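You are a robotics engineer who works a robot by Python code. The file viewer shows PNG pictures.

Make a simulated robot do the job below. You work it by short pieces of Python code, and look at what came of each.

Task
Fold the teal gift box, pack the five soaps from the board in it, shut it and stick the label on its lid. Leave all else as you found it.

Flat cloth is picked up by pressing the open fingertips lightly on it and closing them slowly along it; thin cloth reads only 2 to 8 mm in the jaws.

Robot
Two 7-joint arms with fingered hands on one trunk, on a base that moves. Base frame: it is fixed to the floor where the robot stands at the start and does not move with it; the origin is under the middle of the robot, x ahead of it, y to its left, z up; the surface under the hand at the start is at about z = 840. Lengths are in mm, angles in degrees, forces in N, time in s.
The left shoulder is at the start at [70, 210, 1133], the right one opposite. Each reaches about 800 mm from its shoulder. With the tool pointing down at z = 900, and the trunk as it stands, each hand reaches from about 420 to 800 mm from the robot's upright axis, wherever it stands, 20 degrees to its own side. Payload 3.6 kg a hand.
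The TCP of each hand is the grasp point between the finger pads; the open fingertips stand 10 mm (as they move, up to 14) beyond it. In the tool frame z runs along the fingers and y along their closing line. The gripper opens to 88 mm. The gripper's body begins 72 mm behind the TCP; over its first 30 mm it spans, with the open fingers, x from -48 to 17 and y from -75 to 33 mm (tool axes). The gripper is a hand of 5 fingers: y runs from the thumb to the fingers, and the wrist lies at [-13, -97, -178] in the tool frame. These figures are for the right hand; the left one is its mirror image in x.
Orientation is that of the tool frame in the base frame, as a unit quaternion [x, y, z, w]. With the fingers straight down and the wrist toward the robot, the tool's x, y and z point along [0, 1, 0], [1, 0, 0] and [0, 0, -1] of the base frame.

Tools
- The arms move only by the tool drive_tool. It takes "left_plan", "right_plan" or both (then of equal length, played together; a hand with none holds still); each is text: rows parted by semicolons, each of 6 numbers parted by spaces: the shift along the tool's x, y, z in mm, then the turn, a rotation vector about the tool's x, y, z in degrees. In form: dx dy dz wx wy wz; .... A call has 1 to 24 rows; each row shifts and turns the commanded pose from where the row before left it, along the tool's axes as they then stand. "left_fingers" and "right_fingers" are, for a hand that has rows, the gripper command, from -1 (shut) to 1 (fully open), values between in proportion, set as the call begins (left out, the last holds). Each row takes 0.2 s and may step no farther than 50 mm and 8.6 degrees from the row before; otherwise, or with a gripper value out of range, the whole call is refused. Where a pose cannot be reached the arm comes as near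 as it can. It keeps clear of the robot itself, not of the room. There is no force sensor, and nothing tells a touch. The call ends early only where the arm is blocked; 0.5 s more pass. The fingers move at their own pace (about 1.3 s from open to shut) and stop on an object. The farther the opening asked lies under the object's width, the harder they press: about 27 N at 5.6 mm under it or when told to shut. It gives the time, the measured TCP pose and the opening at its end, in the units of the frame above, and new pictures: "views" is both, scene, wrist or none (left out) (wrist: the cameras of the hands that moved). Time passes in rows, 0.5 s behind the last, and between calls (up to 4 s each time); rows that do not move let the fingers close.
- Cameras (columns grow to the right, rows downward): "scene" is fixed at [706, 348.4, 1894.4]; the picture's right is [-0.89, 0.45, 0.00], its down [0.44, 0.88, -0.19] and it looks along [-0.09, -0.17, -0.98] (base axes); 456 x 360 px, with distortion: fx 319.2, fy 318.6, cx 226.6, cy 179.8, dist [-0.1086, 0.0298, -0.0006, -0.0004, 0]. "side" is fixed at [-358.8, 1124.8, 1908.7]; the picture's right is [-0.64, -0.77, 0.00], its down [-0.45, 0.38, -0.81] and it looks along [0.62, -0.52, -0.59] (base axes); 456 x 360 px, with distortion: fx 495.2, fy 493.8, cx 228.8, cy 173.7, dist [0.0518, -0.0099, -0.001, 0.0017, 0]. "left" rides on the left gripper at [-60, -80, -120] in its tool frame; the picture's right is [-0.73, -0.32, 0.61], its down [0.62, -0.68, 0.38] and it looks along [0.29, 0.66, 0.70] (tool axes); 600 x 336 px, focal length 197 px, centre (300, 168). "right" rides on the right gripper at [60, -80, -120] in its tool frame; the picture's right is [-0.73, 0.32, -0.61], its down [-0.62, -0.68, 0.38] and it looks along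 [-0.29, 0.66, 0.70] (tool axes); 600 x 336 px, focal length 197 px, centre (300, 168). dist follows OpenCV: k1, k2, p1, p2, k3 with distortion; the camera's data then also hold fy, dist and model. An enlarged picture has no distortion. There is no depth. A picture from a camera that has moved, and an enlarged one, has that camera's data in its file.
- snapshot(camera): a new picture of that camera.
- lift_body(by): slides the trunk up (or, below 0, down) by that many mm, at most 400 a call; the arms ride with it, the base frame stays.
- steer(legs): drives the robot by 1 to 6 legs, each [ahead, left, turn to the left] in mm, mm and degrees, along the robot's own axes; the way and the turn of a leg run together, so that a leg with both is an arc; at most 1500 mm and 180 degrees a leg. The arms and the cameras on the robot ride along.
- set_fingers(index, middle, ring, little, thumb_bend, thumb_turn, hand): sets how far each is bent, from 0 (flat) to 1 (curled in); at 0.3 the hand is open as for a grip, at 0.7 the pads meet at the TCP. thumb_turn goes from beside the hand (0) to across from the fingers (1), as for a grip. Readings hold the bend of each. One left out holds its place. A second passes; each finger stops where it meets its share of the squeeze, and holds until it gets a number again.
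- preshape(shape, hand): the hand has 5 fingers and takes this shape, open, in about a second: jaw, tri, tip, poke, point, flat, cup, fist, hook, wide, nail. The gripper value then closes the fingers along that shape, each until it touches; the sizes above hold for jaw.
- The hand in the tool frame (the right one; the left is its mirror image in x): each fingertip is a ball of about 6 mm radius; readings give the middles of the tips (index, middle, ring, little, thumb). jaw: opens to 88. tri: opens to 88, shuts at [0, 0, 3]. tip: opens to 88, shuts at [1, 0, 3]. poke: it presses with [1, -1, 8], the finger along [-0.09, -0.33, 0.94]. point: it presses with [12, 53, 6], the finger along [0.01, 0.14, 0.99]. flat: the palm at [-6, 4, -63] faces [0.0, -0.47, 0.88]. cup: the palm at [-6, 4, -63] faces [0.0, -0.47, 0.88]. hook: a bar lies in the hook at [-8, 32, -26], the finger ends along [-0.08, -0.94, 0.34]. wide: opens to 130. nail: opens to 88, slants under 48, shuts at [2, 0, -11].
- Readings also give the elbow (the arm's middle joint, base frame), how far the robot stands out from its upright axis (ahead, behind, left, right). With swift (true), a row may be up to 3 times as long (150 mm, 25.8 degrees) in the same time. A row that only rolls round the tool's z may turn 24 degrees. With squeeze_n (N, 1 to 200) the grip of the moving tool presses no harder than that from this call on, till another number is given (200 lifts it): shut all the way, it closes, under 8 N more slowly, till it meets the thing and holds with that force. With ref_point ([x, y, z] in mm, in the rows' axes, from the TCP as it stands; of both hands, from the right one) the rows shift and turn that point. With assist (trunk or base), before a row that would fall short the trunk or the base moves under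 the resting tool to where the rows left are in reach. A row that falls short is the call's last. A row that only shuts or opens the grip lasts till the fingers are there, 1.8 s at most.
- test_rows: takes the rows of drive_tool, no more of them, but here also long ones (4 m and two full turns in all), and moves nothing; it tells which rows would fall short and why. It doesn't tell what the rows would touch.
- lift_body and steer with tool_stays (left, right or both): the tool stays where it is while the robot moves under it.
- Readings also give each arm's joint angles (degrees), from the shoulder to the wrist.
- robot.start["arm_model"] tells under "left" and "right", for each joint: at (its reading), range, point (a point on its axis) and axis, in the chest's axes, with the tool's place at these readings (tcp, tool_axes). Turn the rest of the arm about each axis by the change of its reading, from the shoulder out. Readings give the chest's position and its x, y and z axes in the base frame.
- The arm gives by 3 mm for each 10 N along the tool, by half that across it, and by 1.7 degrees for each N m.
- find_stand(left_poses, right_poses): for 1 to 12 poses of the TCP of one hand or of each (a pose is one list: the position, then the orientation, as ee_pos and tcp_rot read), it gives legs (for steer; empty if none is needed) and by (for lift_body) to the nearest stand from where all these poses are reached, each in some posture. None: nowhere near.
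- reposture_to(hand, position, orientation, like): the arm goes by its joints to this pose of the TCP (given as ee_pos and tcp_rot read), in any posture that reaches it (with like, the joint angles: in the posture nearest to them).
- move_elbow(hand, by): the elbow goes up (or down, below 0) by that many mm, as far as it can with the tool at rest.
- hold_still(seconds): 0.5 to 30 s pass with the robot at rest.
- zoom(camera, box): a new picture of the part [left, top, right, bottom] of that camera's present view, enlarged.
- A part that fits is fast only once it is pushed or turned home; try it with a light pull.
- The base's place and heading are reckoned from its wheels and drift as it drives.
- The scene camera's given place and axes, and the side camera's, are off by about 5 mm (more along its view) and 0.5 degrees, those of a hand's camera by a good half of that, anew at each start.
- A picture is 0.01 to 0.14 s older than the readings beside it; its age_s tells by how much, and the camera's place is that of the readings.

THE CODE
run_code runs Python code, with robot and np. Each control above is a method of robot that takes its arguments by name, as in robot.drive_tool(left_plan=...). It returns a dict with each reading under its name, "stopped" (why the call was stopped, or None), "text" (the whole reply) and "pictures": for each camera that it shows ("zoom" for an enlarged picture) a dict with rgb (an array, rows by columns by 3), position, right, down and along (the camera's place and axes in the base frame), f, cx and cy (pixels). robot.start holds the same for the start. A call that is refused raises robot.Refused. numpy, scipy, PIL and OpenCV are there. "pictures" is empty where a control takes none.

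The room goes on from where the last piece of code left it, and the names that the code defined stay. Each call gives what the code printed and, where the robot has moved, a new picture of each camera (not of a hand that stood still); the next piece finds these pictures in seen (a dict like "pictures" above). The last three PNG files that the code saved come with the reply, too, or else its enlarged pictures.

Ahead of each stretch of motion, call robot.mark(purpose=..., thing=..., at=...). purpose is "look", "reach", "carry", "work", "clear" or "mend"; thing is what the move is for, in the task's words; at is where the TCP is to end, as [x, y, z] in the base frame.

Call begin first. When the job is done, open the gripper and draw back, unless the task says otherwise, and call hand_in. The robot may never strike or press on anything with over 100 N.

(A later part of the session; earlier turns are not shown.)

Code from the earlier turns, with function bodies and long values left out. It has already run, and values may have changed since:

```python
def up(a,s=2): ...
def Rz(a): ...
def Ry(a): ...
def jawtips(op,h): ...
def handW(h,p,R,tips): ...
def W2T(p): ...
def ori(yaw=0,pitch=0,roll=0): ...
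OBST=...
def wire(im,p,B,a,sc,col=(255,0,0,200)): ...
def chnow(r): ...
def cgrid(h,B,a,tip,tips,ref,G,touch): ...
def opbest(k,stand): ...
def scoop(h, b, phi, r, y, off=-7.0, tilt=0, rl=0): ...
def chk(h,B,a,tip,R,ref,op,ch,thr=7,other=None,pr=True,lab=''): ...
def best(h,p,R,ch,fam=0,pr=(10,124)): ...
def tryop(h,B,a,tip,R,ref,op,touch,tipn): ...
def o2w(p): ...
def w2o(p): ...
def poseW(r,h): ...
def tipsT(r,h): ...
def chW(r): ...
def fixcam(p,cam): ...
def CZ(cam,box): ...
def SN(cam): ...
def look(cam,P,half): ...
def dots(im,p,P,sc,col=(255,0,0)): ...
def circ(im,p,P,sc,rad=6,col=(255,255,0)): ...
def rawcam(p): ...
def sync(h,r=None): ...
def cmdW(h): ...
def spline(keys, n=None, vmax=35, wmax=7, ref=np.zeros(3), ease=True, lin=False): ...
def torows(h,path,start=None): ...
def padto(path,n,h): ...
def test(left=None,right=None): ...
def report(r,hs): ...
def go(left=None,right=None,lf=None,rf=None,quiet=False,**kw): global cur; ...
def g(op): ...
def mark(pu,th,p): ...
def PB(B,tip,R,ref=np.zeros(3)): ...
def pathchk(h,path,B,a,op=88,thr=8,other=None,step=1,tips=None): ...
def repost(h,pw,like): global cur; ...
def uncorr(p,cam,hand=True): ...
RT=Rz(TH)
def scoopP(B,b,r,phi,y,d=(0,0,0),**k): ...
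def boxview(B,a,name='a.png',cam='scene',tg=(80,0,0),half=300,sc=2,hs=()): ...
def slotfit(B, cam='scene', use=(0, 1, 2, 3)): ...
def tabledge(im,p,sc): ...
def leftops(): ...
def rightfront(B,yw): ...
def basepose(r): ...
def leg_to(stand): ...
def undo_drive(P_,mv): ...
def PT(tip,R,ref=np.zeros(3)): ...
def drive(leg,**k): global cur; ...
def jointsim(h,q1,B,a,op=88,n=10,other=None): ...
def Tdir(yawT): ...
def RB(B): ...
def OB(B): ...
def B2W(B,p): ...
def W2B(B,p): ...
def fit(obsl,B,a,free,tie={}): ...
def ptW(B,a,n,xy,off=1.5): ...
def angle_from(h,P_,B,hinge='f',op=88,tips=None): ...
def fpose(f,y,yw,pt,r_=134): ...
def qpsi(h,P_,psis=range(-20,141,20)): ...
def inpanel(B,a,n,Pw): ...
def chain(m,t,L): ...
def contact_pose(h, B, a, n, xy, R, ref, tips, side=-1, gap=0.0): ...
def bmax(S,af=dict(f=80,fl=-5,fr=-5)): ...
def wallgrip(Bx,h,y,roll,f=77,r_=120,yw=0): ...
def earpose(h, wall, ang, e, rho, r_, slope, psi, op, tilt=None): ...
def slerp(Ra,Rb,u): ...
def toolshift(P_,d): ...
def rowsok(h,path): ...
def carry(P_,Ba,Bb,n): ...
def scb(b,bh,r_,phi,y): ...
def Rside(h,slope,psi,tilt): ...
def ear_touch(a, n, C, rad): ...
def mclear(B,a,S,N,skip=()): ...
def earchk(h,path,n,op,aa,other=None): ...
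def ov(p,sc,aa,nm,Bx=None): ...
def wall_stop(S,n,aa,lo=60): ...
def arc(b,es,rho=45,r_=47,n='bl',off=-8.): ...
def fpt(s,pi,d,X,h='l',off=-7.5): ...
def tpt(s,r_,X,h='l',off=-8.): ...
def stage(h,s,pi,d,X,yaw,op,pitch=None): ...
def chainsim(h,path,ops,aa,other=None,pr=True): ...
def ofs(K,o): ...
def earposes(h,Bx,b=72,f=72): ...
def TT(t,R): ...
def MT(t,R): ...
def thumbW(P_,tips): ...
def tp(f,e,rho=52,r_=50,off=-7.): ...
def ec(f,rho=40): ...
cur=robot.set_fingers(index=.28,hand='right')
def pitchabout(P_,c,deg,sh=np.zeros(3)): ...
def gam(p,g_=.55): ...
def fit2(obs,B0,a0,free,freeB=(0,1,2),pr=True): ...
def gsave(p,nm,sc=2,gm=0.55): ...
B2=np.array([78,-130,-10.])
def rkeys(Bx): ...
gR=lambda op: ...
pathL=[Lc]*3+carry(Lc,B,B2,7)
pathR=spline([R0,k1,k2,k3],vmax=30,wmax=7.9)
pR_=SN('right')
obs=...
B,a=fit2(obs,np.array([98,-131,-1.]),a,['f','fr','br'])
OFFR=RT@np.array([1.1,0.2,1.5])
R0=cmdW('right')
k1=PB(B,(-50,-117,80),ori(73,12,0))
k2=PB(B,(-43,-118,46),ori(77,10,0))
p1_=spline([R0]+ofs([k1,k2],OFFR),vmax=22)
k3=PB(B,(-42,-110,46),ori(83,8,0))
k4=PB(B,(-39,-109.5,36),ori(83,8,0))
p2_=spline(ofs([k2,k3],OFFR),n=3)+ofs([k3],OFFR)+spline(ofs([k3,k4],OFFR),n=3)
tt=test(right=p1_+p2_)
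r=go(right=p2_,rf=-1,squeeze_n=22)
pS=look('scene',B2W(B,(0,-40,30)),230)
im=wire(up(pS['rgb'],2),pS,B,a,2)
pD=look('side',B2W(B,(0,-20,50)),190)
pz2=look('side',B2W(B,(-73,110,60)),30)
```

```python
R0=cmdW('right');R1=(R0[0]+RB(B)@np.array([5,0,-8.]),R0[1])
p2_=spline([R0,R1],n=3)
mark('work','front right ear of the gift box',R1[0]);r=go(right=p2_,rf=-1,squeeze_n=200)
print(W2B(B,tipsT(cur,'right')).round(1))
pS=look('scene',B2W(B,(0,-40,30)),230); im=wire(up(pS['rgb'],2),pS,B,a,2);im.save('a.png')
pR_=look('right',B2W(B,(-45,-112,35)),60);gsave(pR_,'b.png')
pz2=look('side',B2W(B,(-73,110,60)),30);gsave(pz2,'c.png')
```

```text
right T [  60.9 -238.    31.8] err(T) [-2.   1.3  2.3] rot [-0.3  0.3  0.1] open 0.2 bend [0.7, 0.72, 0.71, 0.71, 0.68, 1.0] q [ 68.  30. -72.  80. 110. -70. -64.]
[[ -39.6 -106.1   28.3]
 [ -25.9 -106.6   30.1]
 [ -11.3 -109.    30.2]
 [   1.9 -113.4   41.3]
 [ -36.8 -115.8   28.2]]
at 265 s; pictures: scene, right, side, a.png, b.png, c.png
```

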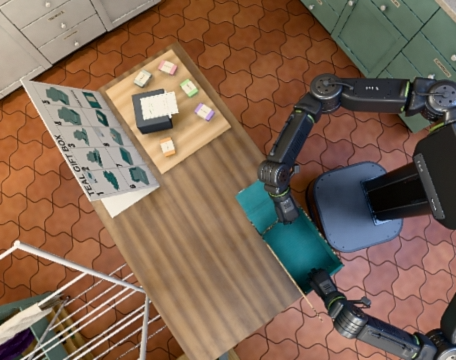

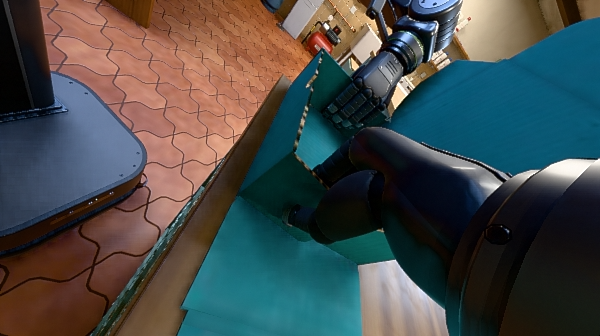

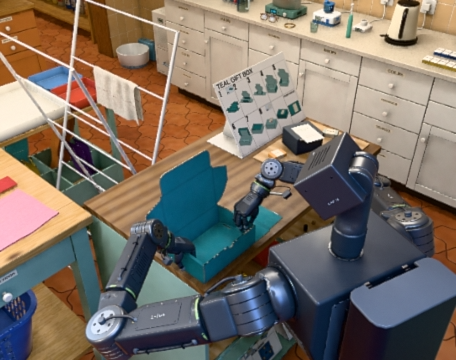

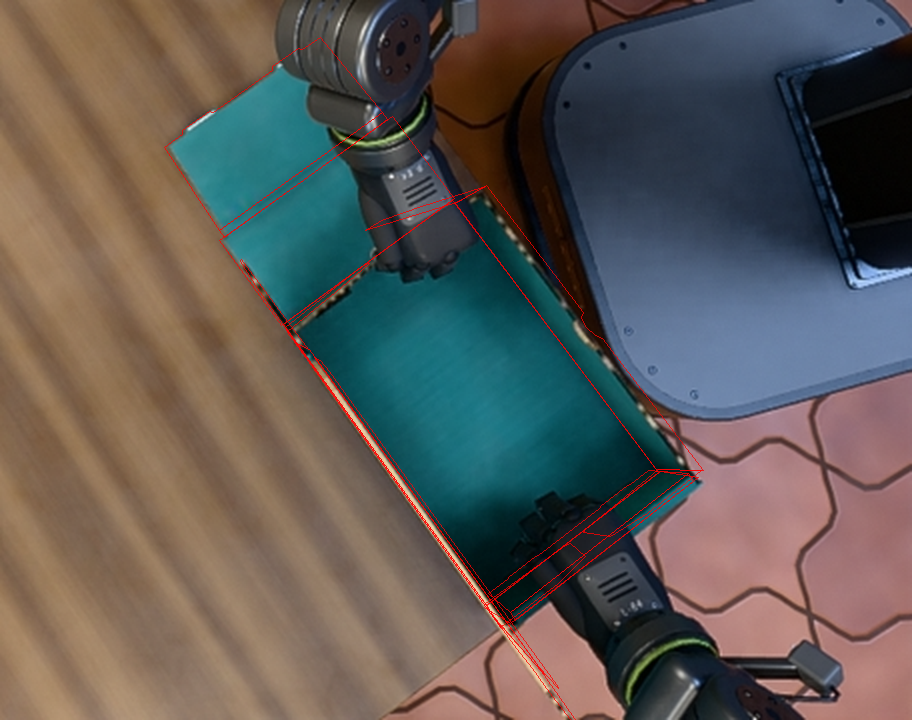

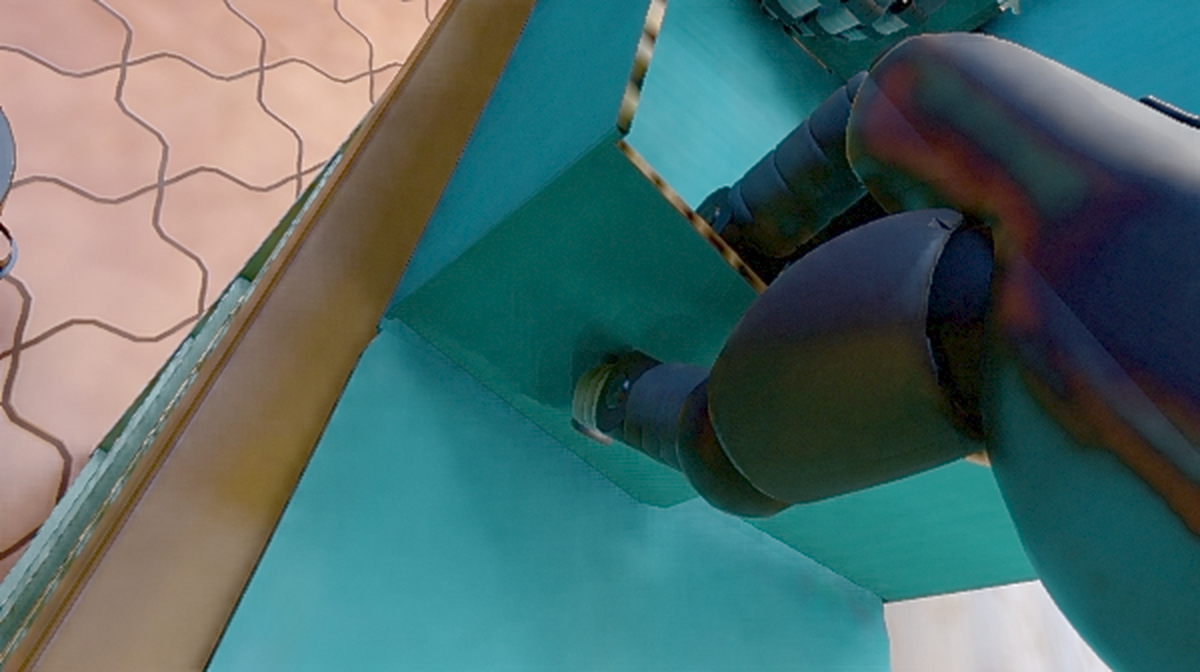

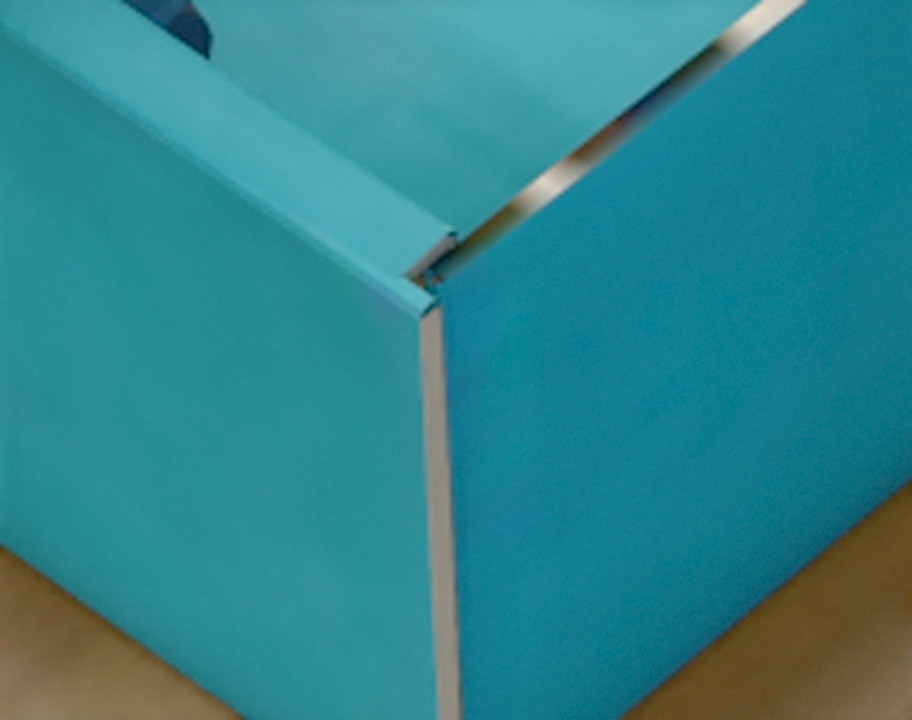

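```python
a.update(f=90,fr=90)
R0=cmdW('right')
k0=PB(B,(-36,-110,34),ori(83,8,0))
k1=PB(B,(-20,-111,38),ori(85,7,0));k2=PB(B,(25,-111,40),ori(89,5,0))
p1_=ofs([k0,k0],OFFR)+spline(ofs([k0,k1,k2],OFFR),vmax=22)
for i,(p,R) in enumerate(p1_):
    S,N=handW('right',p-OFFR,R,jawtips(34,'right'));print(i,W2B(B,p).round(),mclear(B,a,S,N)[:3])
k3=PB(B,(25,-110,40),ori(89,5,0));k4=PB(B,(20.5,-110,31),ori(89,5,0))
p2_=ofs([k3]*4,OFFR)+spline(ofs([k3,k4],OFFR),n=3)
k5=PB(B,(20.5,-110,33),ori(89,5,0))
p3_=ofs(carry(k5,B,B2,5),OFFR)
tt=test(right=p1_+p2_+p3_);assert 'every row' in tt['text']
```

```text
0 [ -35. -110.   35.] [(11.7, 'fr:Ltip'), (15.2, 'br:Ltip'), (18.5, 'sr:Ttip')]
1 [ -35. -110.   35.] [(11.7, 'fr:Ltip'), (15.2, 'br:Ltip'), (18.5, 'sr:Ttip')]
2 [ -15. -111.   40.] [(14.2, 'br:Ltip'), (14.7, 'fr:Mtip'), (23.3, 'sr:Ttip')]
3 [   5. -111.   41.] [(12.1, 'br:Ttip'), (15.5, 'fr:Itip'), (25.0, 'sr:Ttip')]
4 [  26. -111.   41.] [(6.7, 'gr:palm'), (7.3, 'l:palm'), (10.2, 'b:Lmid')]
every row is in reach
right fingertips at the last pose, as now bent (base frame): [[505.0, 371.0, 870.0], [519.0, 371.0, 871.0], [534.0, 370.0, 872.0], [547.0, 368.0, 883.0], [508.0, 362.0, 870.0]]
at 265 s; pictures: scene, side
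```

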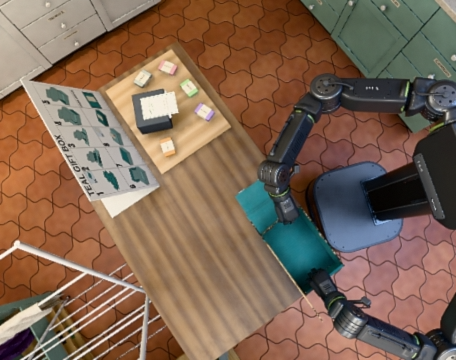

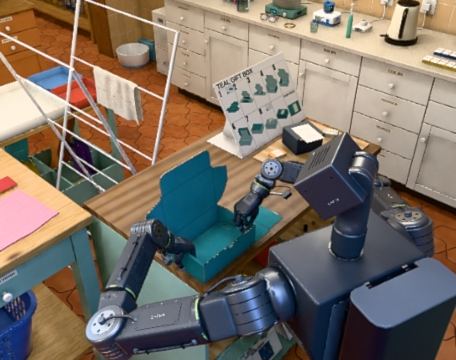

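```python
Eb=Ry(-10)@ori(89,5,0)
print((Eb@np.array([0,0,-1.])).round(2))
k1=PB(B,(-20,-111,38),Ry(-3)@ori(85,7,0));k2=PB(B,(25,-111,40),Eb)
p1_=ofs([k0,k0],OFFR)+spline(ofs([k0,k1,k2],OFFR),vmax=22)
k3=PB(B,(25,-110,40),Eb);k4=PB(B,(20.5,-110,31),Eb)
p2_=ofs([k3]*4,OFFR)+spline(ofs([k3,k4],OFFR),n=3)
k5=PB(B,(20.5,-110,33),Eb)
p3_=ofs(carry(k5,B,B2,5),OFFR)
S,N=handW('right',*k2,jawtips(34,'right'));print(mclear(B,a,S,N)[:4])
S,N=handW('right',*k4,jawtips(3,'right'));print(mclear(B,{**a,'b':91},S,N)[:6])
tt=test(right=p1_+p2_+p3_);assert 'every row' in tt['text']
mark('reach','back right ear of the gift box',k2[0]);go(right=p1_,rf=gR(34))
mark('work','back right ear of the gift box',p3_[-1][0]);r=go(right=p2_+p3_,rf=-1)
B=B2.copy();a.update(b=90)
print(W2B(B,tipsT(cur,'right')).round(1))
pS=look('scene',B2W(B,(0,-40,30)),230); im=wire(up(pS['rgb'],2),pS,B,a,2);im.save('a.png')
pD=look('side',B2W(B,(0,-20,50)),190); ov(pD,2,a,'b.png')
pR_=look('right',B2W(B,(20,107,35)),75);gsave(pR_,'c.png')
```

```text
[-0.2 -0.1  1. ]
[(11.7, 'br:Tmid'), (14.2, 'b:Ltip'), (16.5, 'l:Lmid'), (20.3, 'gr:palm')]
[(-4.1, 'br:Ttip'), (11.0, 'gr:palm'), (11.3, 'l:palm'), (11.5, 'b:Ltip'), (13.1, 'fr:Tmid'), (17.4, 'sr:Ttip')]
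every row is in reach
right fingertips at the last pose, as now bent (base frame): [[505.0, 371.0, 869.0], [519.0, 371.0, 873.0], [533.0, 370.0, 876.0], [544.0, 368.0, 889.0], [509.0, 362.0, 870.0]]
right T [ 120.7 -239.3   40.3] err(T) [-1.3  0.4 -1.2] rot [0.1 0.1 0. ] open 32.8 bend [0.54, 0.55, 0.55, 0.55, 0.55, 1.0] q [ 70.  22. -70.  67. 106. -72. -78.]
right T [  79.5 -239.4   32.7] err(T) [-0.7  2.2 -1.8] rot [-0.   0.1  0.4] open 0.2 bend [0.7, 0.71, 0.7, 0.7, 0.7, 1.0] q [ 68.  33. -73.  88. 100. -60. -59.]
[[  16.5 -105.7   29.4]
 [  31.6 -103.4   33.2]
 [  42.8 -102.6   36.1]
 [  54.4 -101.9   49.4]
 [  21.5 -113.5   29.6]]
at 270 s; pictures: scene, right, side, a.png, b.png, c.png
```

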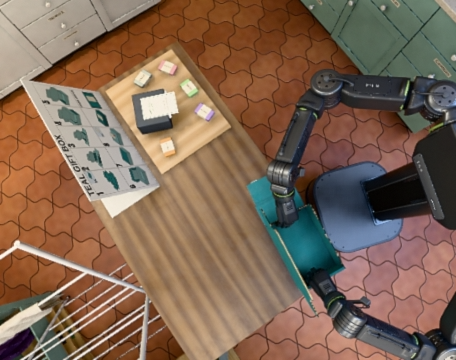

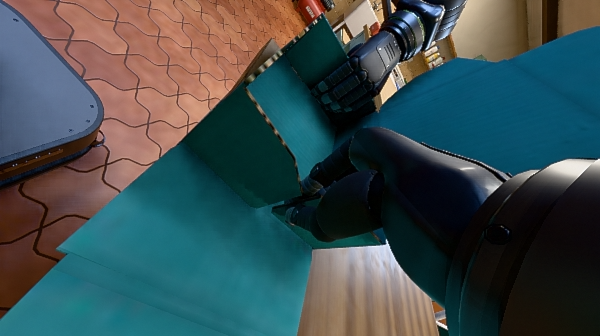

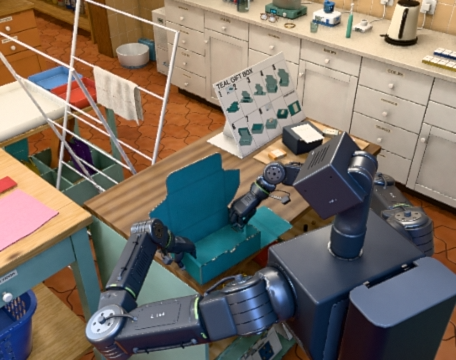

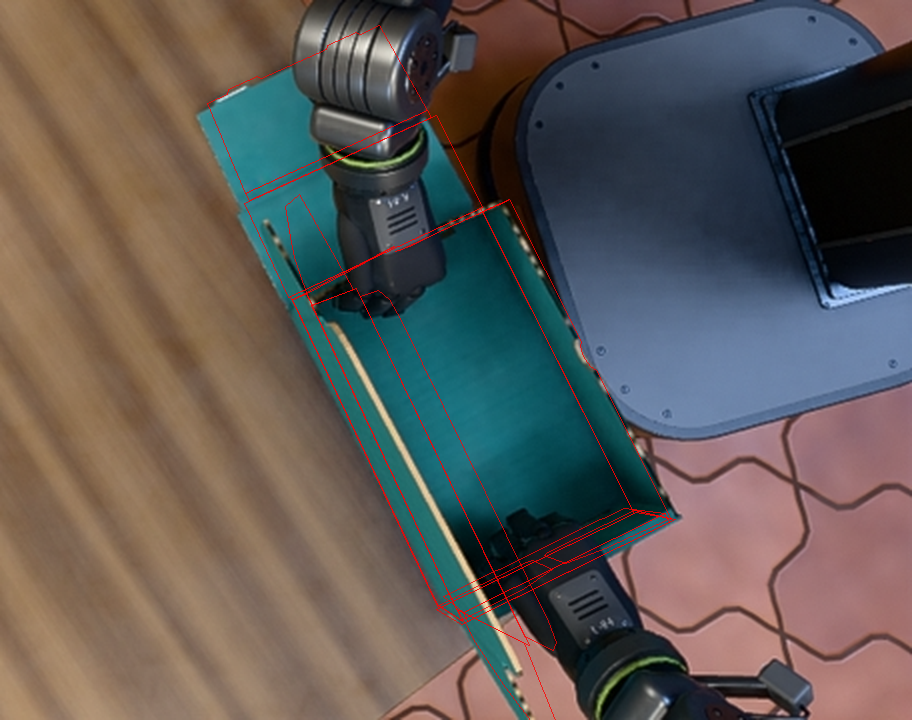

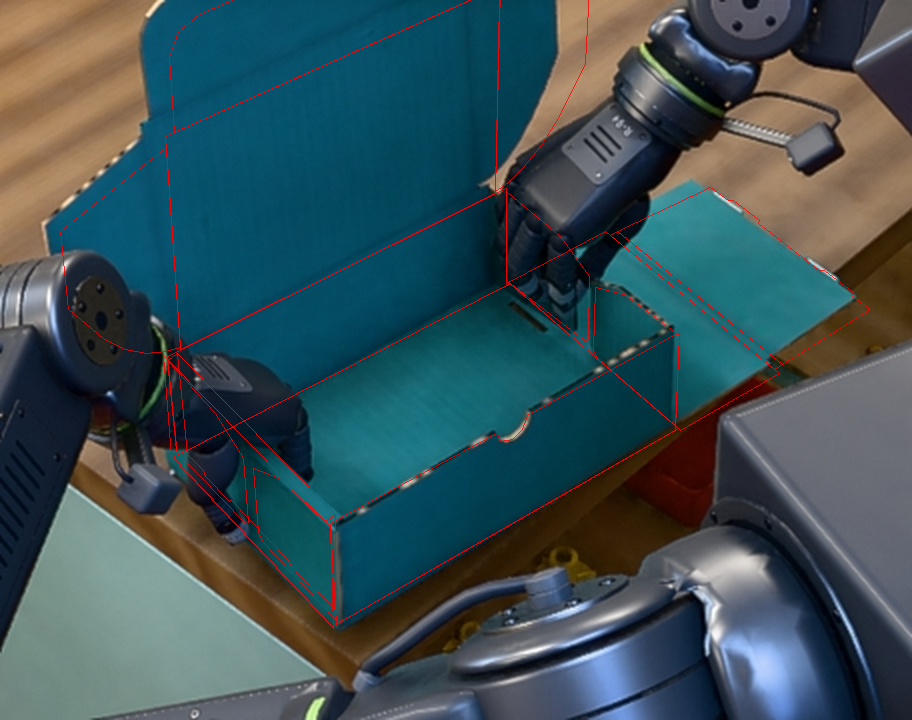

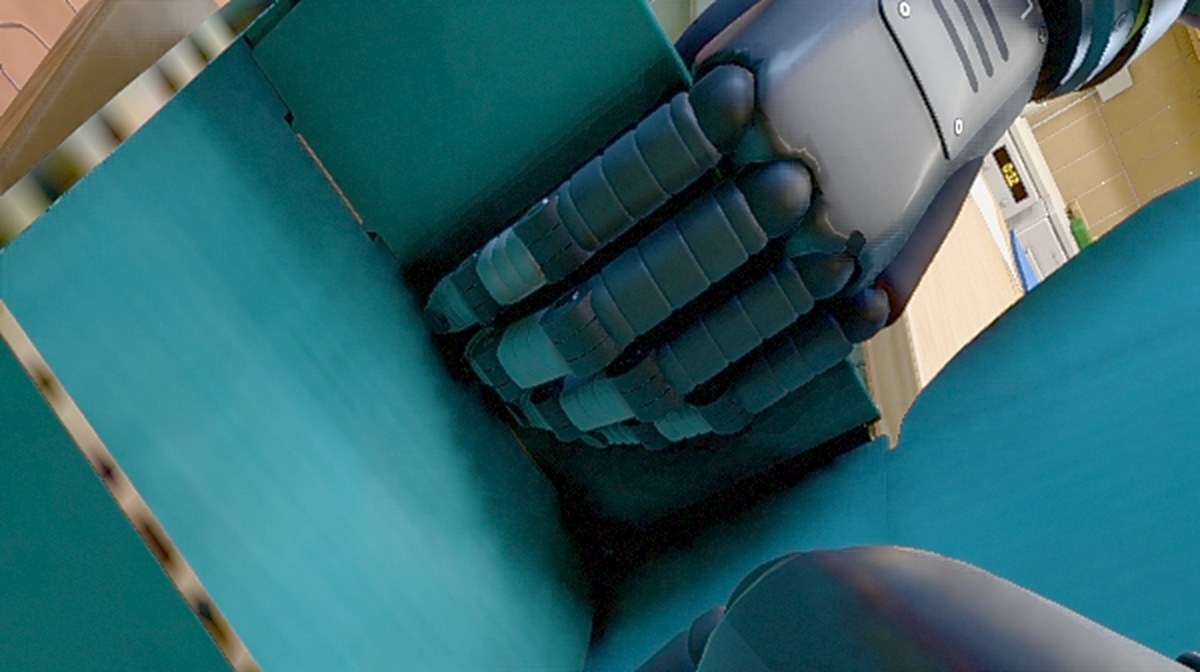

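```python
pz2=look('side',B2W(B,(-73,110,60)),30);gsave(pz2,'a.png')
L0=cmdW('left');R0=cmdW('right')
L1=(L0[0]+np.array([0,0,-17.]),L0[1]);R1=(R0[0]+RB(B)@np.array([-1.5,0,-4.]),R0[1])
pathL=[L0]+spline([L0,L1],n=4)+[L1];pathR=spline([R0,R1],n=2)
mark('work','left inner wall of the gift box',L1[0]);r=go(left=pathL,right=pathR)
print(W2B(B,tipsT(cur,'left')).round(1))
pz2=look('side',B2W(B,(-73,110,60)),30);gsave(pz2,'b.png')
pR_=look('right',B2W(B,(0,107,20)),70);gsave(pR_,'c.png')
```

```text
left T [ 97.9 -19.2  11.7] err(T) [ 1.9 -3.7 14.5] rot [-0.8 -0.6 -0.1] open 7.8 bend [0.68, 0.68, 0.68, 0.7, 0.68, 1.0] q [ 46.  54. -51. 104.  92. -68. -45.]
right T [  76.9 -239.2   29.7] err(T) [-1.8  2.3 -0.8] rot [ 0.1 -0.5  0.5] open 0.2 bend [0.7, 0.71, 0.7, 0.7, 0.7, 1.0] q [ 67.  33. -73.  88. 100. -59. -60.]
[[ -4.4 102.8   9.2]
 [  9.5 103.6  10.1]
 [ 22.8 103.3  12.1]
 [ 36.5 104.5  22.2]
 [  1.2 120.3   9.6]]
at 271 s; pictures: scene, left, side, a.png, b.png, c.png
```

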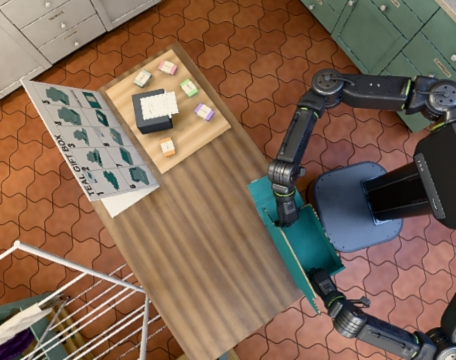

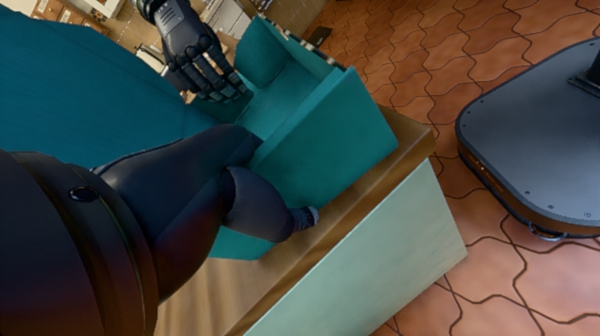

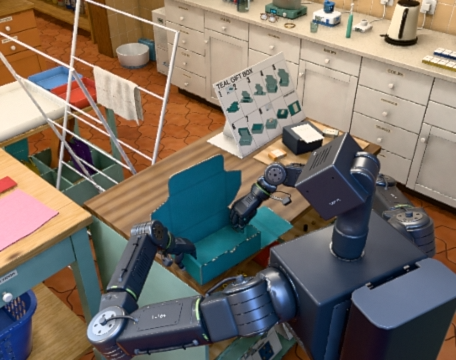

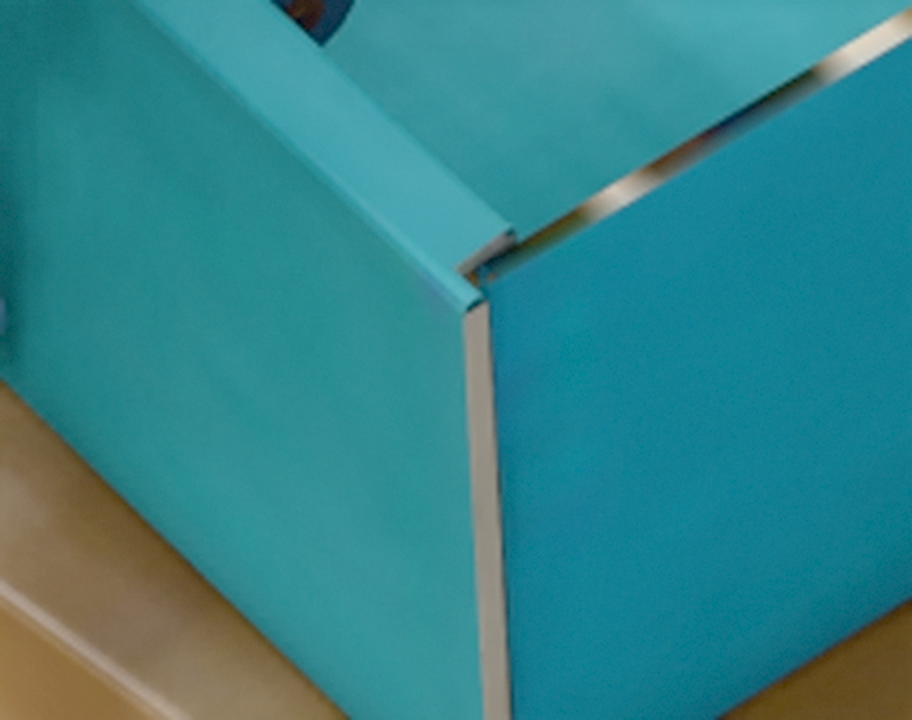

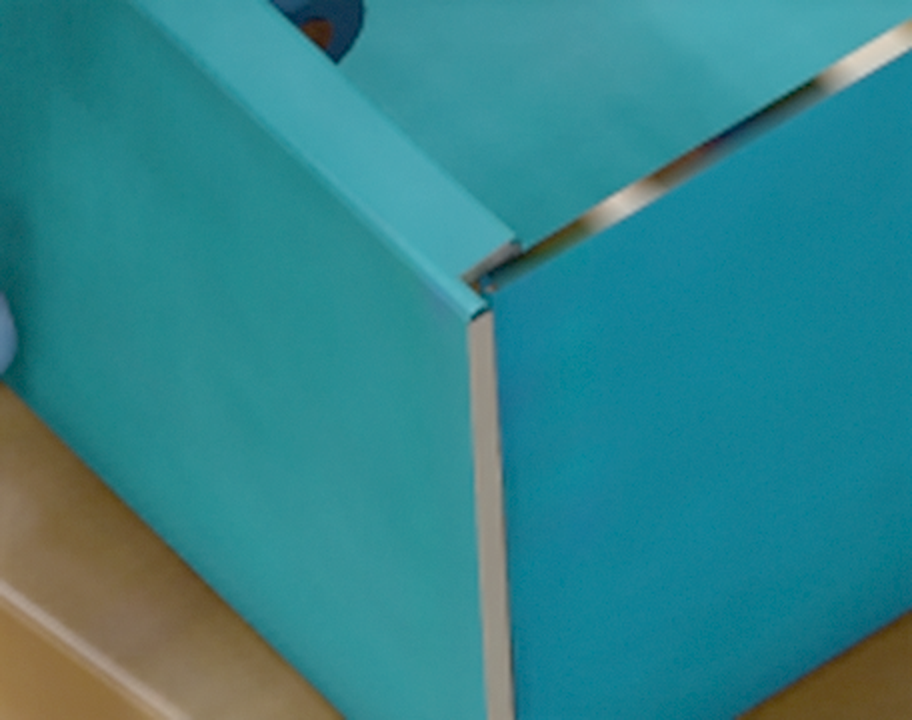

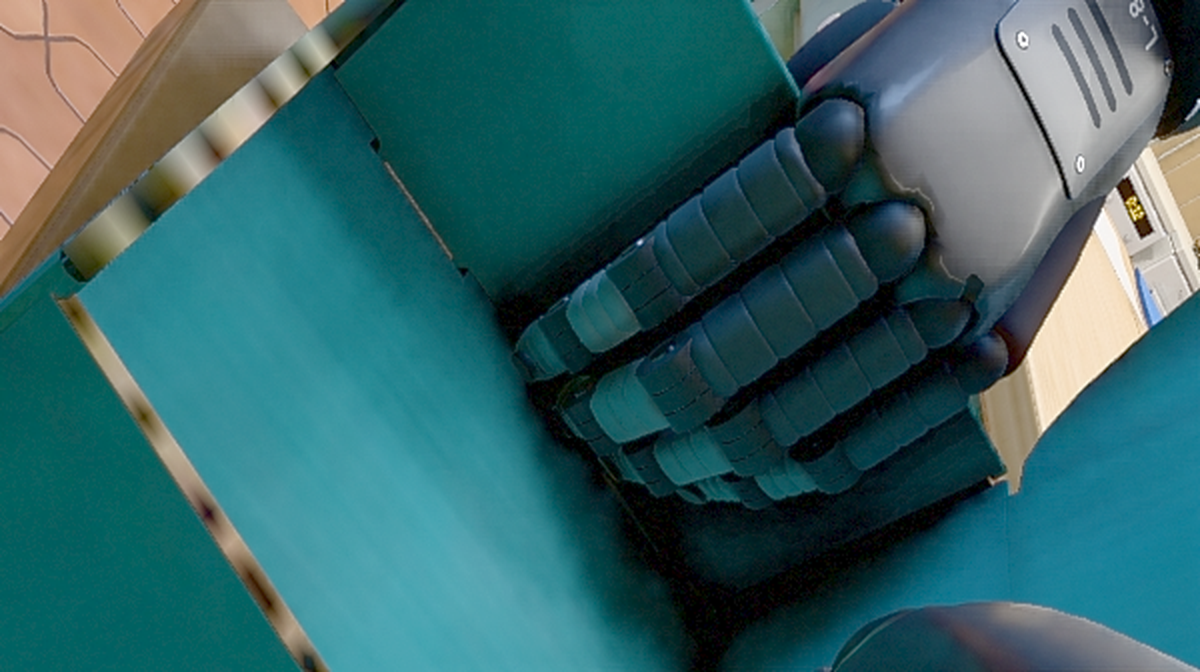

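```python
pS=look('scene',B2W(B,(0,-60,30)),230); up(pS['rgb'],2).save('a.png')
pD=look('side',B2W(B,(0,-40,50)),200); up(pD['rgb'],2).save('b.png')
pR_=SN('right');up(pR_['rgb'],2).save('c.png')
```

```text
at 271 s; pictures: a.png, b.png, c.png
```

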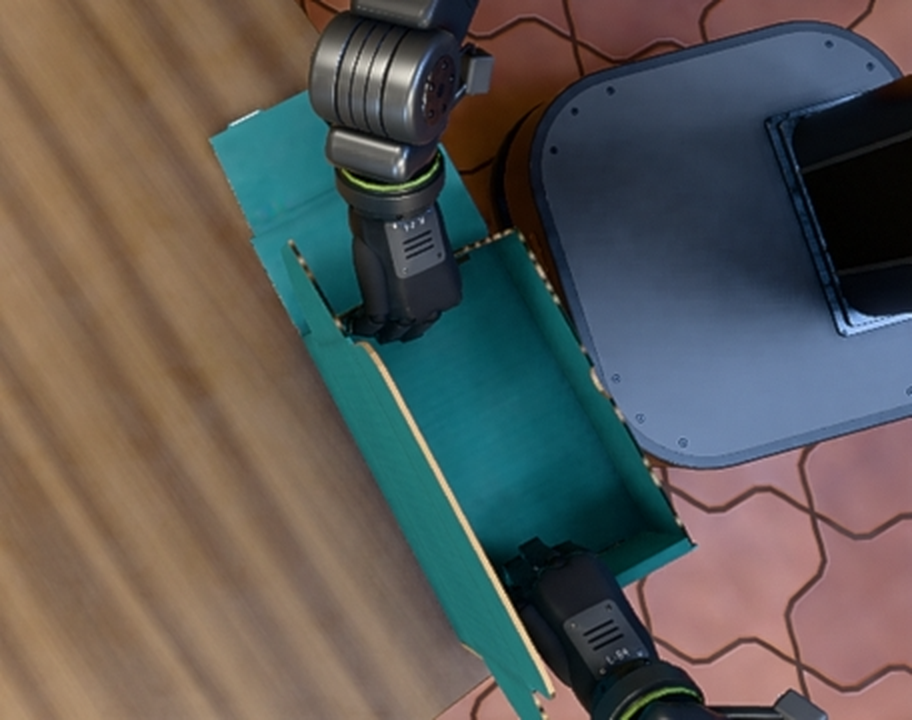

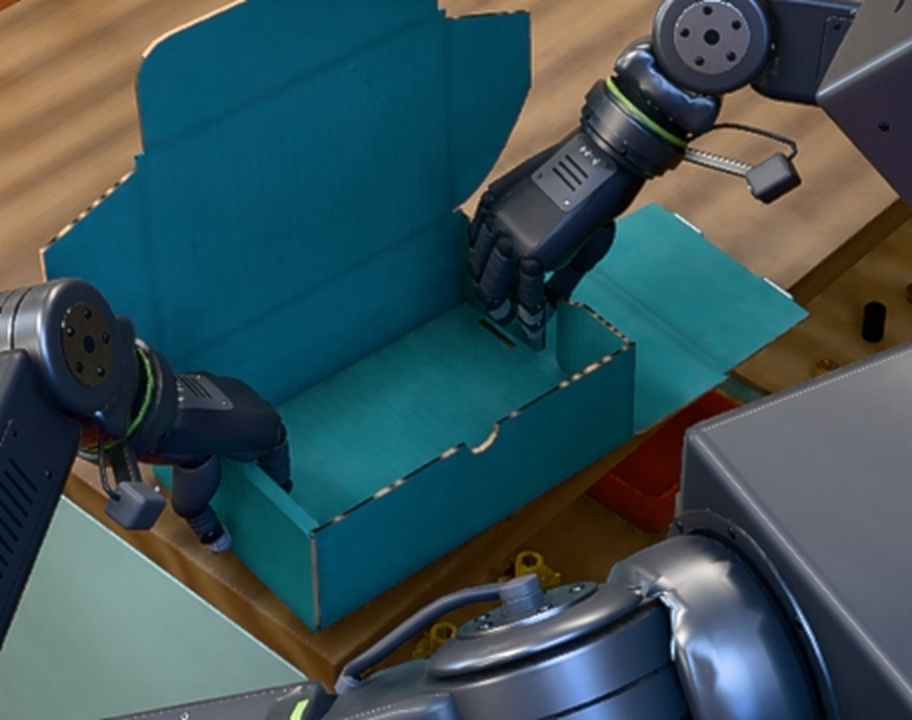

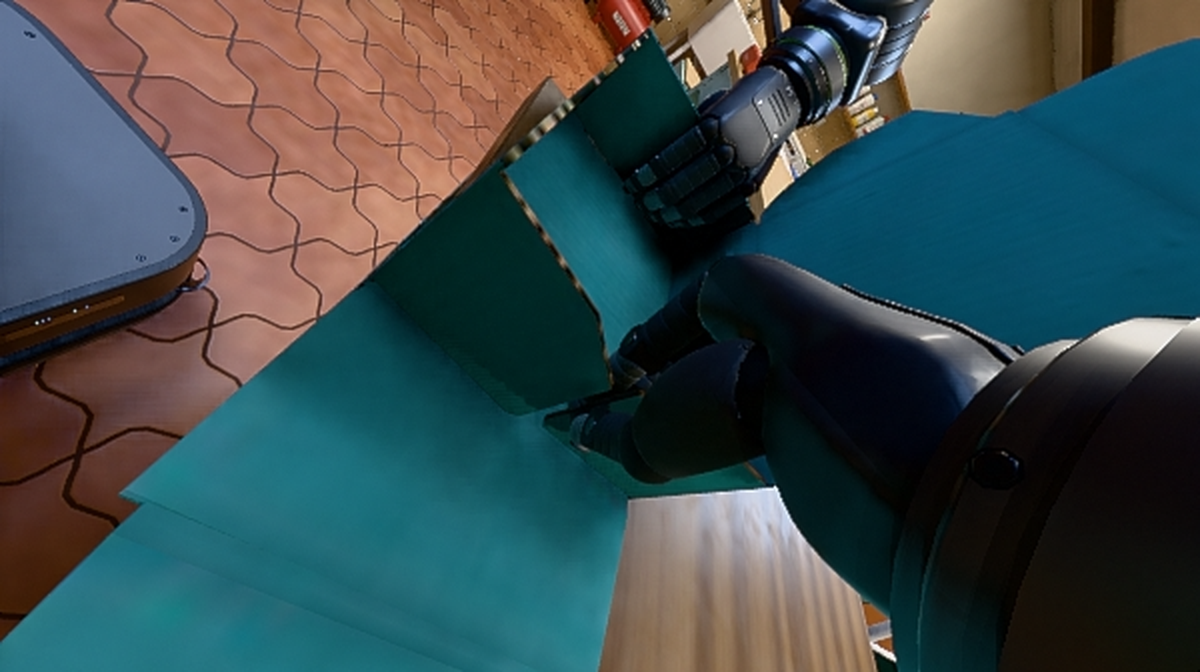

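```python
obs=[(pS,2,'ir',(68.5,-261),(209,139)),(pS,2,'sr',(75.5,-185.5),(250,241)),(pS,2,'sl',(-75.5,185.5),(695,543)),(pS,2,'f',(-145.5,-111),(517,231)),
     (pD,2,'base',(39.3,-107,1.5),(498,333)),(pD,2,'sl',(-75.5,113.5),(318,628)),(pD,2,'f',(-145.5,-111),(635,343)),(pD,2,'ir',(-68.5,-261),(808,314)),(pD,2,'ir',(68.5,-261),(651,203)),
     (pR_,2,'sr',(-75.5,-185.5),(119,494)),(pR_,2,'sr',(75.5,-113.5),(627,498)),
     (pD,2,'fr',(-127.5,-180.5),(558,303)),(pR_,2,'fr',(-81,-180.5),(518,415)),(pR_,2,'br',(81,-180.5),(543,424)),(pD,2,'gr',(284,-103),(445,14)),(pD,2,'gl',(284,103),(137,170))]
B,a=fit2(obs,B,a,['f','fr','br','l'])
ov(pS,2,a,'a.png');ov(pD,2,a,'b.png');ov(pR_,2,a,'c.png')
print(OBST)
print(W2T(B2W(B,[(-70,-222,0),(-68.5,-261,0),(-75,-113,0)])).round(1))
```

```text
B [  79.2 -128.3   -7.6] {'f': np.float64(90.1), 'fr': np.float64(85.3), 'br': np.float64(86.3), 'l': np.float64(-2.2)} res mm [2.9 1.7 1.7 2.1 1.5 2.7 1.1 0.8 0.3 1.6 3.4 3.3 1.3 3.  2.6 0.6]
{'table': ((0, -1010, -840), (578, 0, 0)), 'table2': ((495, 12, -840), (1100, 700, 0)), 'card': ((320, -1000, 0), (560, -520, 300)), 'disp': ((190, -880, 0), (340, -720, 85))}
[[ -19.5 -339.2    0. ]
 [ -23.1 -378.     0. ]
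 [ -10.  -230.5    0. ]]
at 271 s; pictures: a.png, b.png, c.png
```

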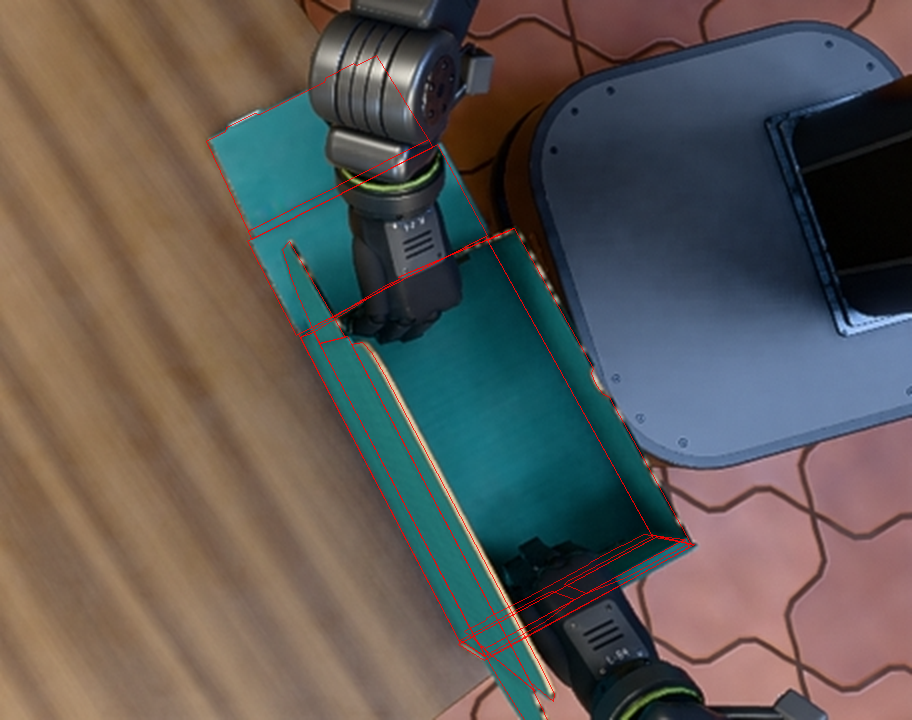

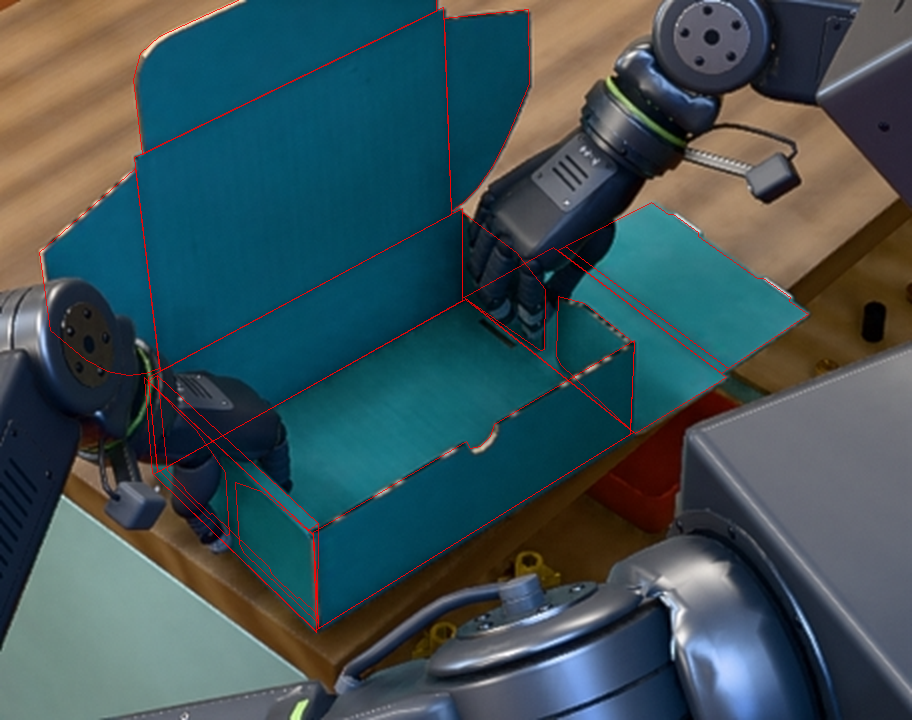

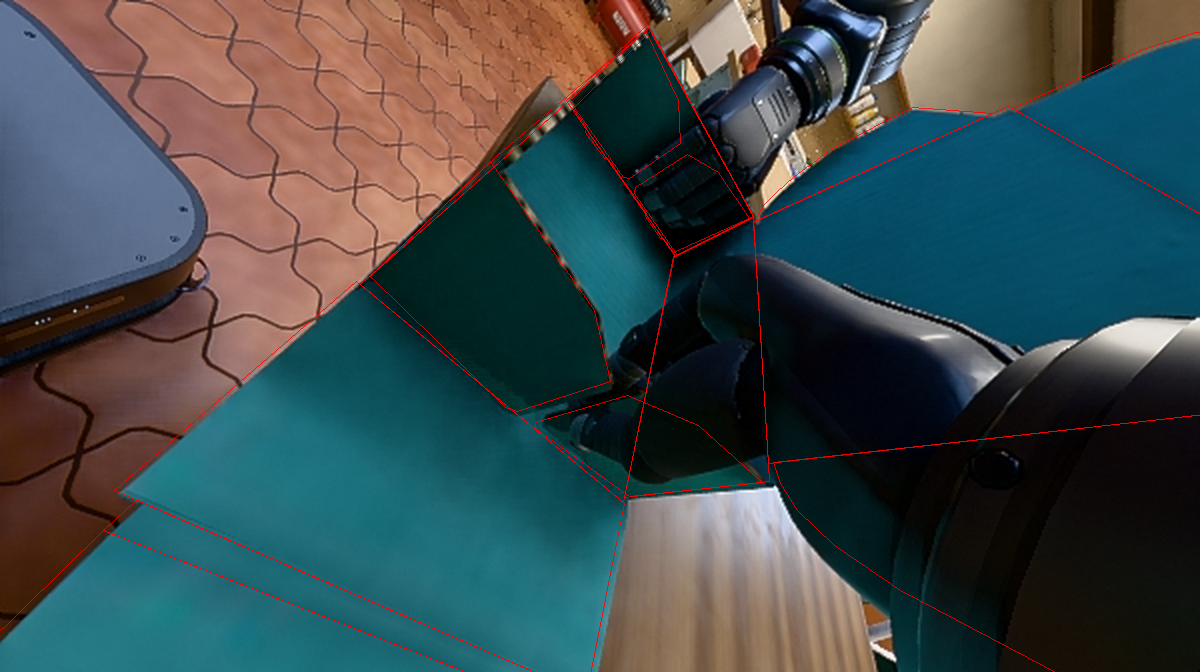

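```python
print(W2B(B,tipsT(cur,'right')).round(1));print(W2B(B,tipsT(cur,'left')).round(1))
piv=B2W(B,(0,111,0))
def yawabout(Bx,pw,d):
    pT=W2T(pw)[:2];c=pT+Rz(d)[:2,:2]@(Bx[:2]-pT);return np.array([c[0],c[1],Bx[2]+d])
B3=yawabout(B,piv,-4.0);print(B3.round(1),W2T(B2W(B3,[(-70,-222,0),(-75,-113,0)])).round(1))
R0=cmdW('right');Rm=poseW(cur,'right');OFFR=RT@np.array([1.2,-0.5,1.5])
rb=W2B(B,Rm[0]);Rb=RB(B).T@Rm[1];print(rb.round(1))
kA=PB(B3,rb+np.array([0,6,0.]),Rb)
pA_=spline([R0]+ofs([kA],OFFR),n=4)
kB=PB(B3,(-12,-112,40),ori(85,8,0));kC=PB(B3,(-30,-93,50),ori(80,12,0));kD=PB(B3,(-48,-118,96),ori(70,24,0))
def stg(s,pi,d,X,yaw,op,pt,Bx):
    f,R,ref,pitch,L=stage('right',s,pi,d,X,yaw,op,pt);return PB(Bx,f,R,ref)
ref62=jawtips(62,'right')[0]
kE=PB(B3,(-100,-185,75),ori(42,52,0),ref62);kF=PB(B3,(-92,-222,-16),ori(20,74,0),ref62);kG=PB(B3,(-50,-222,-26),ori(18,74,0),ref62)
a3={**a,'fr':93,'br':93}
pB_=ofs([kA],OFFR)+spline(ofs([kA,kB,kC,kD],OFFR),vmax=18)
pC_=spline(ofs([kD,kE,kF,kG],OFFR),vmax=32,ref=ref62)
for i,(p,R) in enumerate(pB_):
    S,N=handW('right',p-OFFR,R,jawtips(34,'right'));print(i,W2B(B3,p).round(),mclear(B3,{**a,'br':93},S,N)[:3])
for i,(p,R) in enumerate(pC_):
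    S,N=handW('right',p-OFFR,R,jawtips(62,'right'));print(i,W2B(B3,p+R@ref62).round(),round(best('right',p,R,chW(cur))[0]),mclear(B3,a3,S,N)[:3])
tt=test(right=pA_+pB_+pC_)
```

```text
[[   8.5 -108.2   26.3]
 [  21.6 -106.7   28.6]
 [  34.8 -106.1   33.3]
 [  46.3 -105.9   46.8]
 [  13.2 -116.1   26.6]]
[[ -1.1 101.1   9.2]
 [ 12.9 101.3  10.1]
 [ 26.2 100.5  12.1]
 [ 39.9 101.1  22.2]
 [  5.3 118.3   9.6]]
[  71.6 -127.1  -11.6] [[ -41.6 -330.5    0. ]
 [ -24.6 -222.7    0. ]]
[  12.4 -110.1   29.7]
0 [  14. -104.   31.] [(5.3, 'fr:Tmid'), (11.2, 'br:Ttip'), (15.4, 'sr:Ttip')]
1 [   1. -111.   36.] [(8.6, 'fr:Ttip'), (10.8, 'br:Ltip'), (19.8, 'sr:Ttip')]
2 [ -12. -112.   42.] [(7.1, 'br:Ltip'), (10.5, 'fr:Ttip'), (24.9, 'sr:Ttip')]
3 [-24. -98.  48.] [(-2.8, 'fr:Ttip'), (18.0, 'br:Ltip'), (29.7, 'sr:Ttip')]
4 [-33. -94.  56.] [(-7.0, 'fr:Ttip'), (23.0, 'br:Ltip'), (23.8, 'f:Tmid')]
5 [-39. -97.  68.] [(-3.8, 'fr:Ttip'), (18.1, 'f:Tmid'), (28.5, 'br:Ltip')]
6 [ -44. -105.   83.] [(4.2, 'fr:Ttip'), (17.7, 'f:Ttip'), (36.3, 'br:Rtip')]
7 [ -47. -118.   98.] [(20.5, 'fr:Ttip'), (25.8, 'f:Ttip'), (48.2, 'br:Rtip')]
0 [ -52. -101.  109.] 25 [(32.1, 'fr:Mtip'), (33.2, 'f:Itip'), (56.7, 'br:Rtip')]
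1 [ -64. -118.  107.] 21 [(26.7, 'f:Itip'), (28.4, 'fr:Itip'), (59.0, 'sr:Ttip')]
2 [ -76. -135.  103.] 18 [(29.6, 'f:Itip'), (31.3, 'fr:Itip'), (55.7, 'sr:Ttip')]
3 [ -87. -152.   97.] 15 [(40.8, 'f:Itip'), (41.8, 'fr:Itip'), (55.7, 'sr:Ttip')]
4 [ -95. -167.   89.] 15 [(54.2, 'f:Itip'), (54.8, 'fr:Itip'), (57.1, 'ir:Ttip')]
5 [ -99. -180.   80.] 16 [(55.5, 'ir:Ttip'), (58.5, 'sr:Ttip'), (59.4, 'pr:Ttip')]
6 [ -98. -192.   69.] 18 [(51.1, 'ir:Ttip'), (57.2, 'sr:Ttip'), (57.5, 'pr:Ttip')]
7 [ -97. -202.   48.] 24 [(41.8, 'ir:Rtip'), (45.8, 'sr:Itip'), (46.1, 'pr:Itip')]
8 [ -96. -211.   24.] 31 [(20.1, 'ir:Rtip'), (30.5, 'pr:Itip'), (31.5, 'sr:Itip')]
9 [ -94. -218.    2.] 27 [(8.8, 'ir:Rtip'), (27.4, 'pr:Itip'), (29.8, 'sr:Itip')]
10 [ -91. -222.  -13.] 25 [(13.6, 'ir:Rtip'), (32.4, 'pr:Itip'), (35.4, 'sr:Itip')]
11 [ -77. -223.  -20.] 23 [(7.2, 'ir:Rmid'), (31.7, 'pr:Itip'), (36.0, 'sr:Imid')]
12 [ -49. -222.  -24.] 20 [(-2.5, 'ir:Mprox'), (13.5, 'table:Mtip'), (30.7, 'pr:Imid')]
every row is in reach
right fingertips at the last pose, as now bent (base frame): [[415.0, 261.0, 781.0], [419.0, 247.0, 783.0], [421.0, 233.0, 784.0], [415.0, 218.0, 789.0], [413.0, 254.0, 773.0]]
at 271 s; pictures: scene, side
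```

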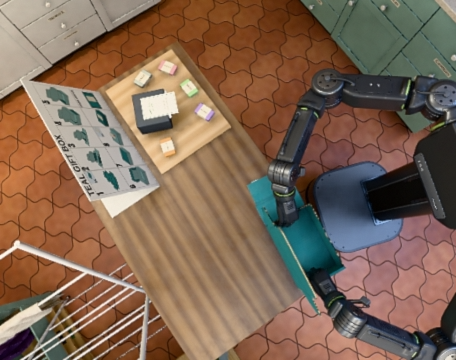

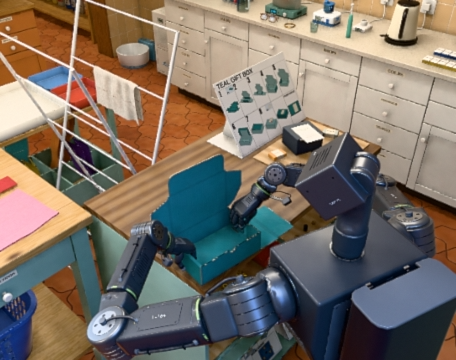

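```python
L0=cmdW('left');Lup=(L0[0]+np.array([0,0,14.]),L0[1]);Ldn=(L0[0]+np.array([0,0,6.]),L0[1])
kC=PB(B3,(-30,-94,50),ori(80,12,0))
pB_=ofs([kA],OFFR)+spline(ofs([kA,kB,kC,kD],OFFR),vmax=18)
mark('work','right ears of the gift box',kA[0])
go(left=[Lup]*5,right=[R0]+pA_)
mark('work','right ears of the gift box',kD[0])
r=go(left=[Lup]+spline([Lup,Ldn],n=2),right=pB_,rf=gR(34))
B=B3.copy();a.update(fr=93,br=92)
pS=look('scene',B2W(B,(0,-60,30)),230); ov(pS,2,a,'a.png')
pD=look('side',B2W(B,(0,-40,50)),200); ov(pD,2,a,'b.png')
pR_=SN('right');ov(pR_,2,a,'c.png')
```

```text
left T [ 98.1 -17.8  12.5] err(T) [ 2.1 -2.3  1.3] rot [-0.1 -0.  -0.5] open 7.3 bend [0.67, 0.67, 0.66, 0.68, 0.68, 1.0] q [ 46.  55. -51. 104.  92. -69. -44.]
right T [  62.5 -231.3   30.2] err(T) [-1.4  0.8 -1. ] rot [ 0.1 -0.1  0.3] open 0.2 bend [0.7, 0.71, 0.71, 0.71, 0.7, 1.0] q [ 67.  36. -74.  95.  94. -55. -50.]
left T [ 97.6 -18.   12.7] err(T) [ 1.7 -2.6  9.5] rot [-0.5 -0.2 -0.1] open 7.4 bend [0.69, 0.68, 0.68, 0.69, 0.68, 1.0] q [ 46.  54. -51. 104.  92. -68. -44.]
right T [   0.3 -234.5   95.1] err(T) [-1.8 -1.  -2.4] rot [ 0.1 -0.2 -0.2] open 34.1 bend [0.54, 0.55, 0.54, 0.54, 0.53, 1.0] q [ 60.  54. -66. 116. 102. -40. -33.]
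at 276 s; pictures: scene, right, side, a.png, b.png, c.png
```

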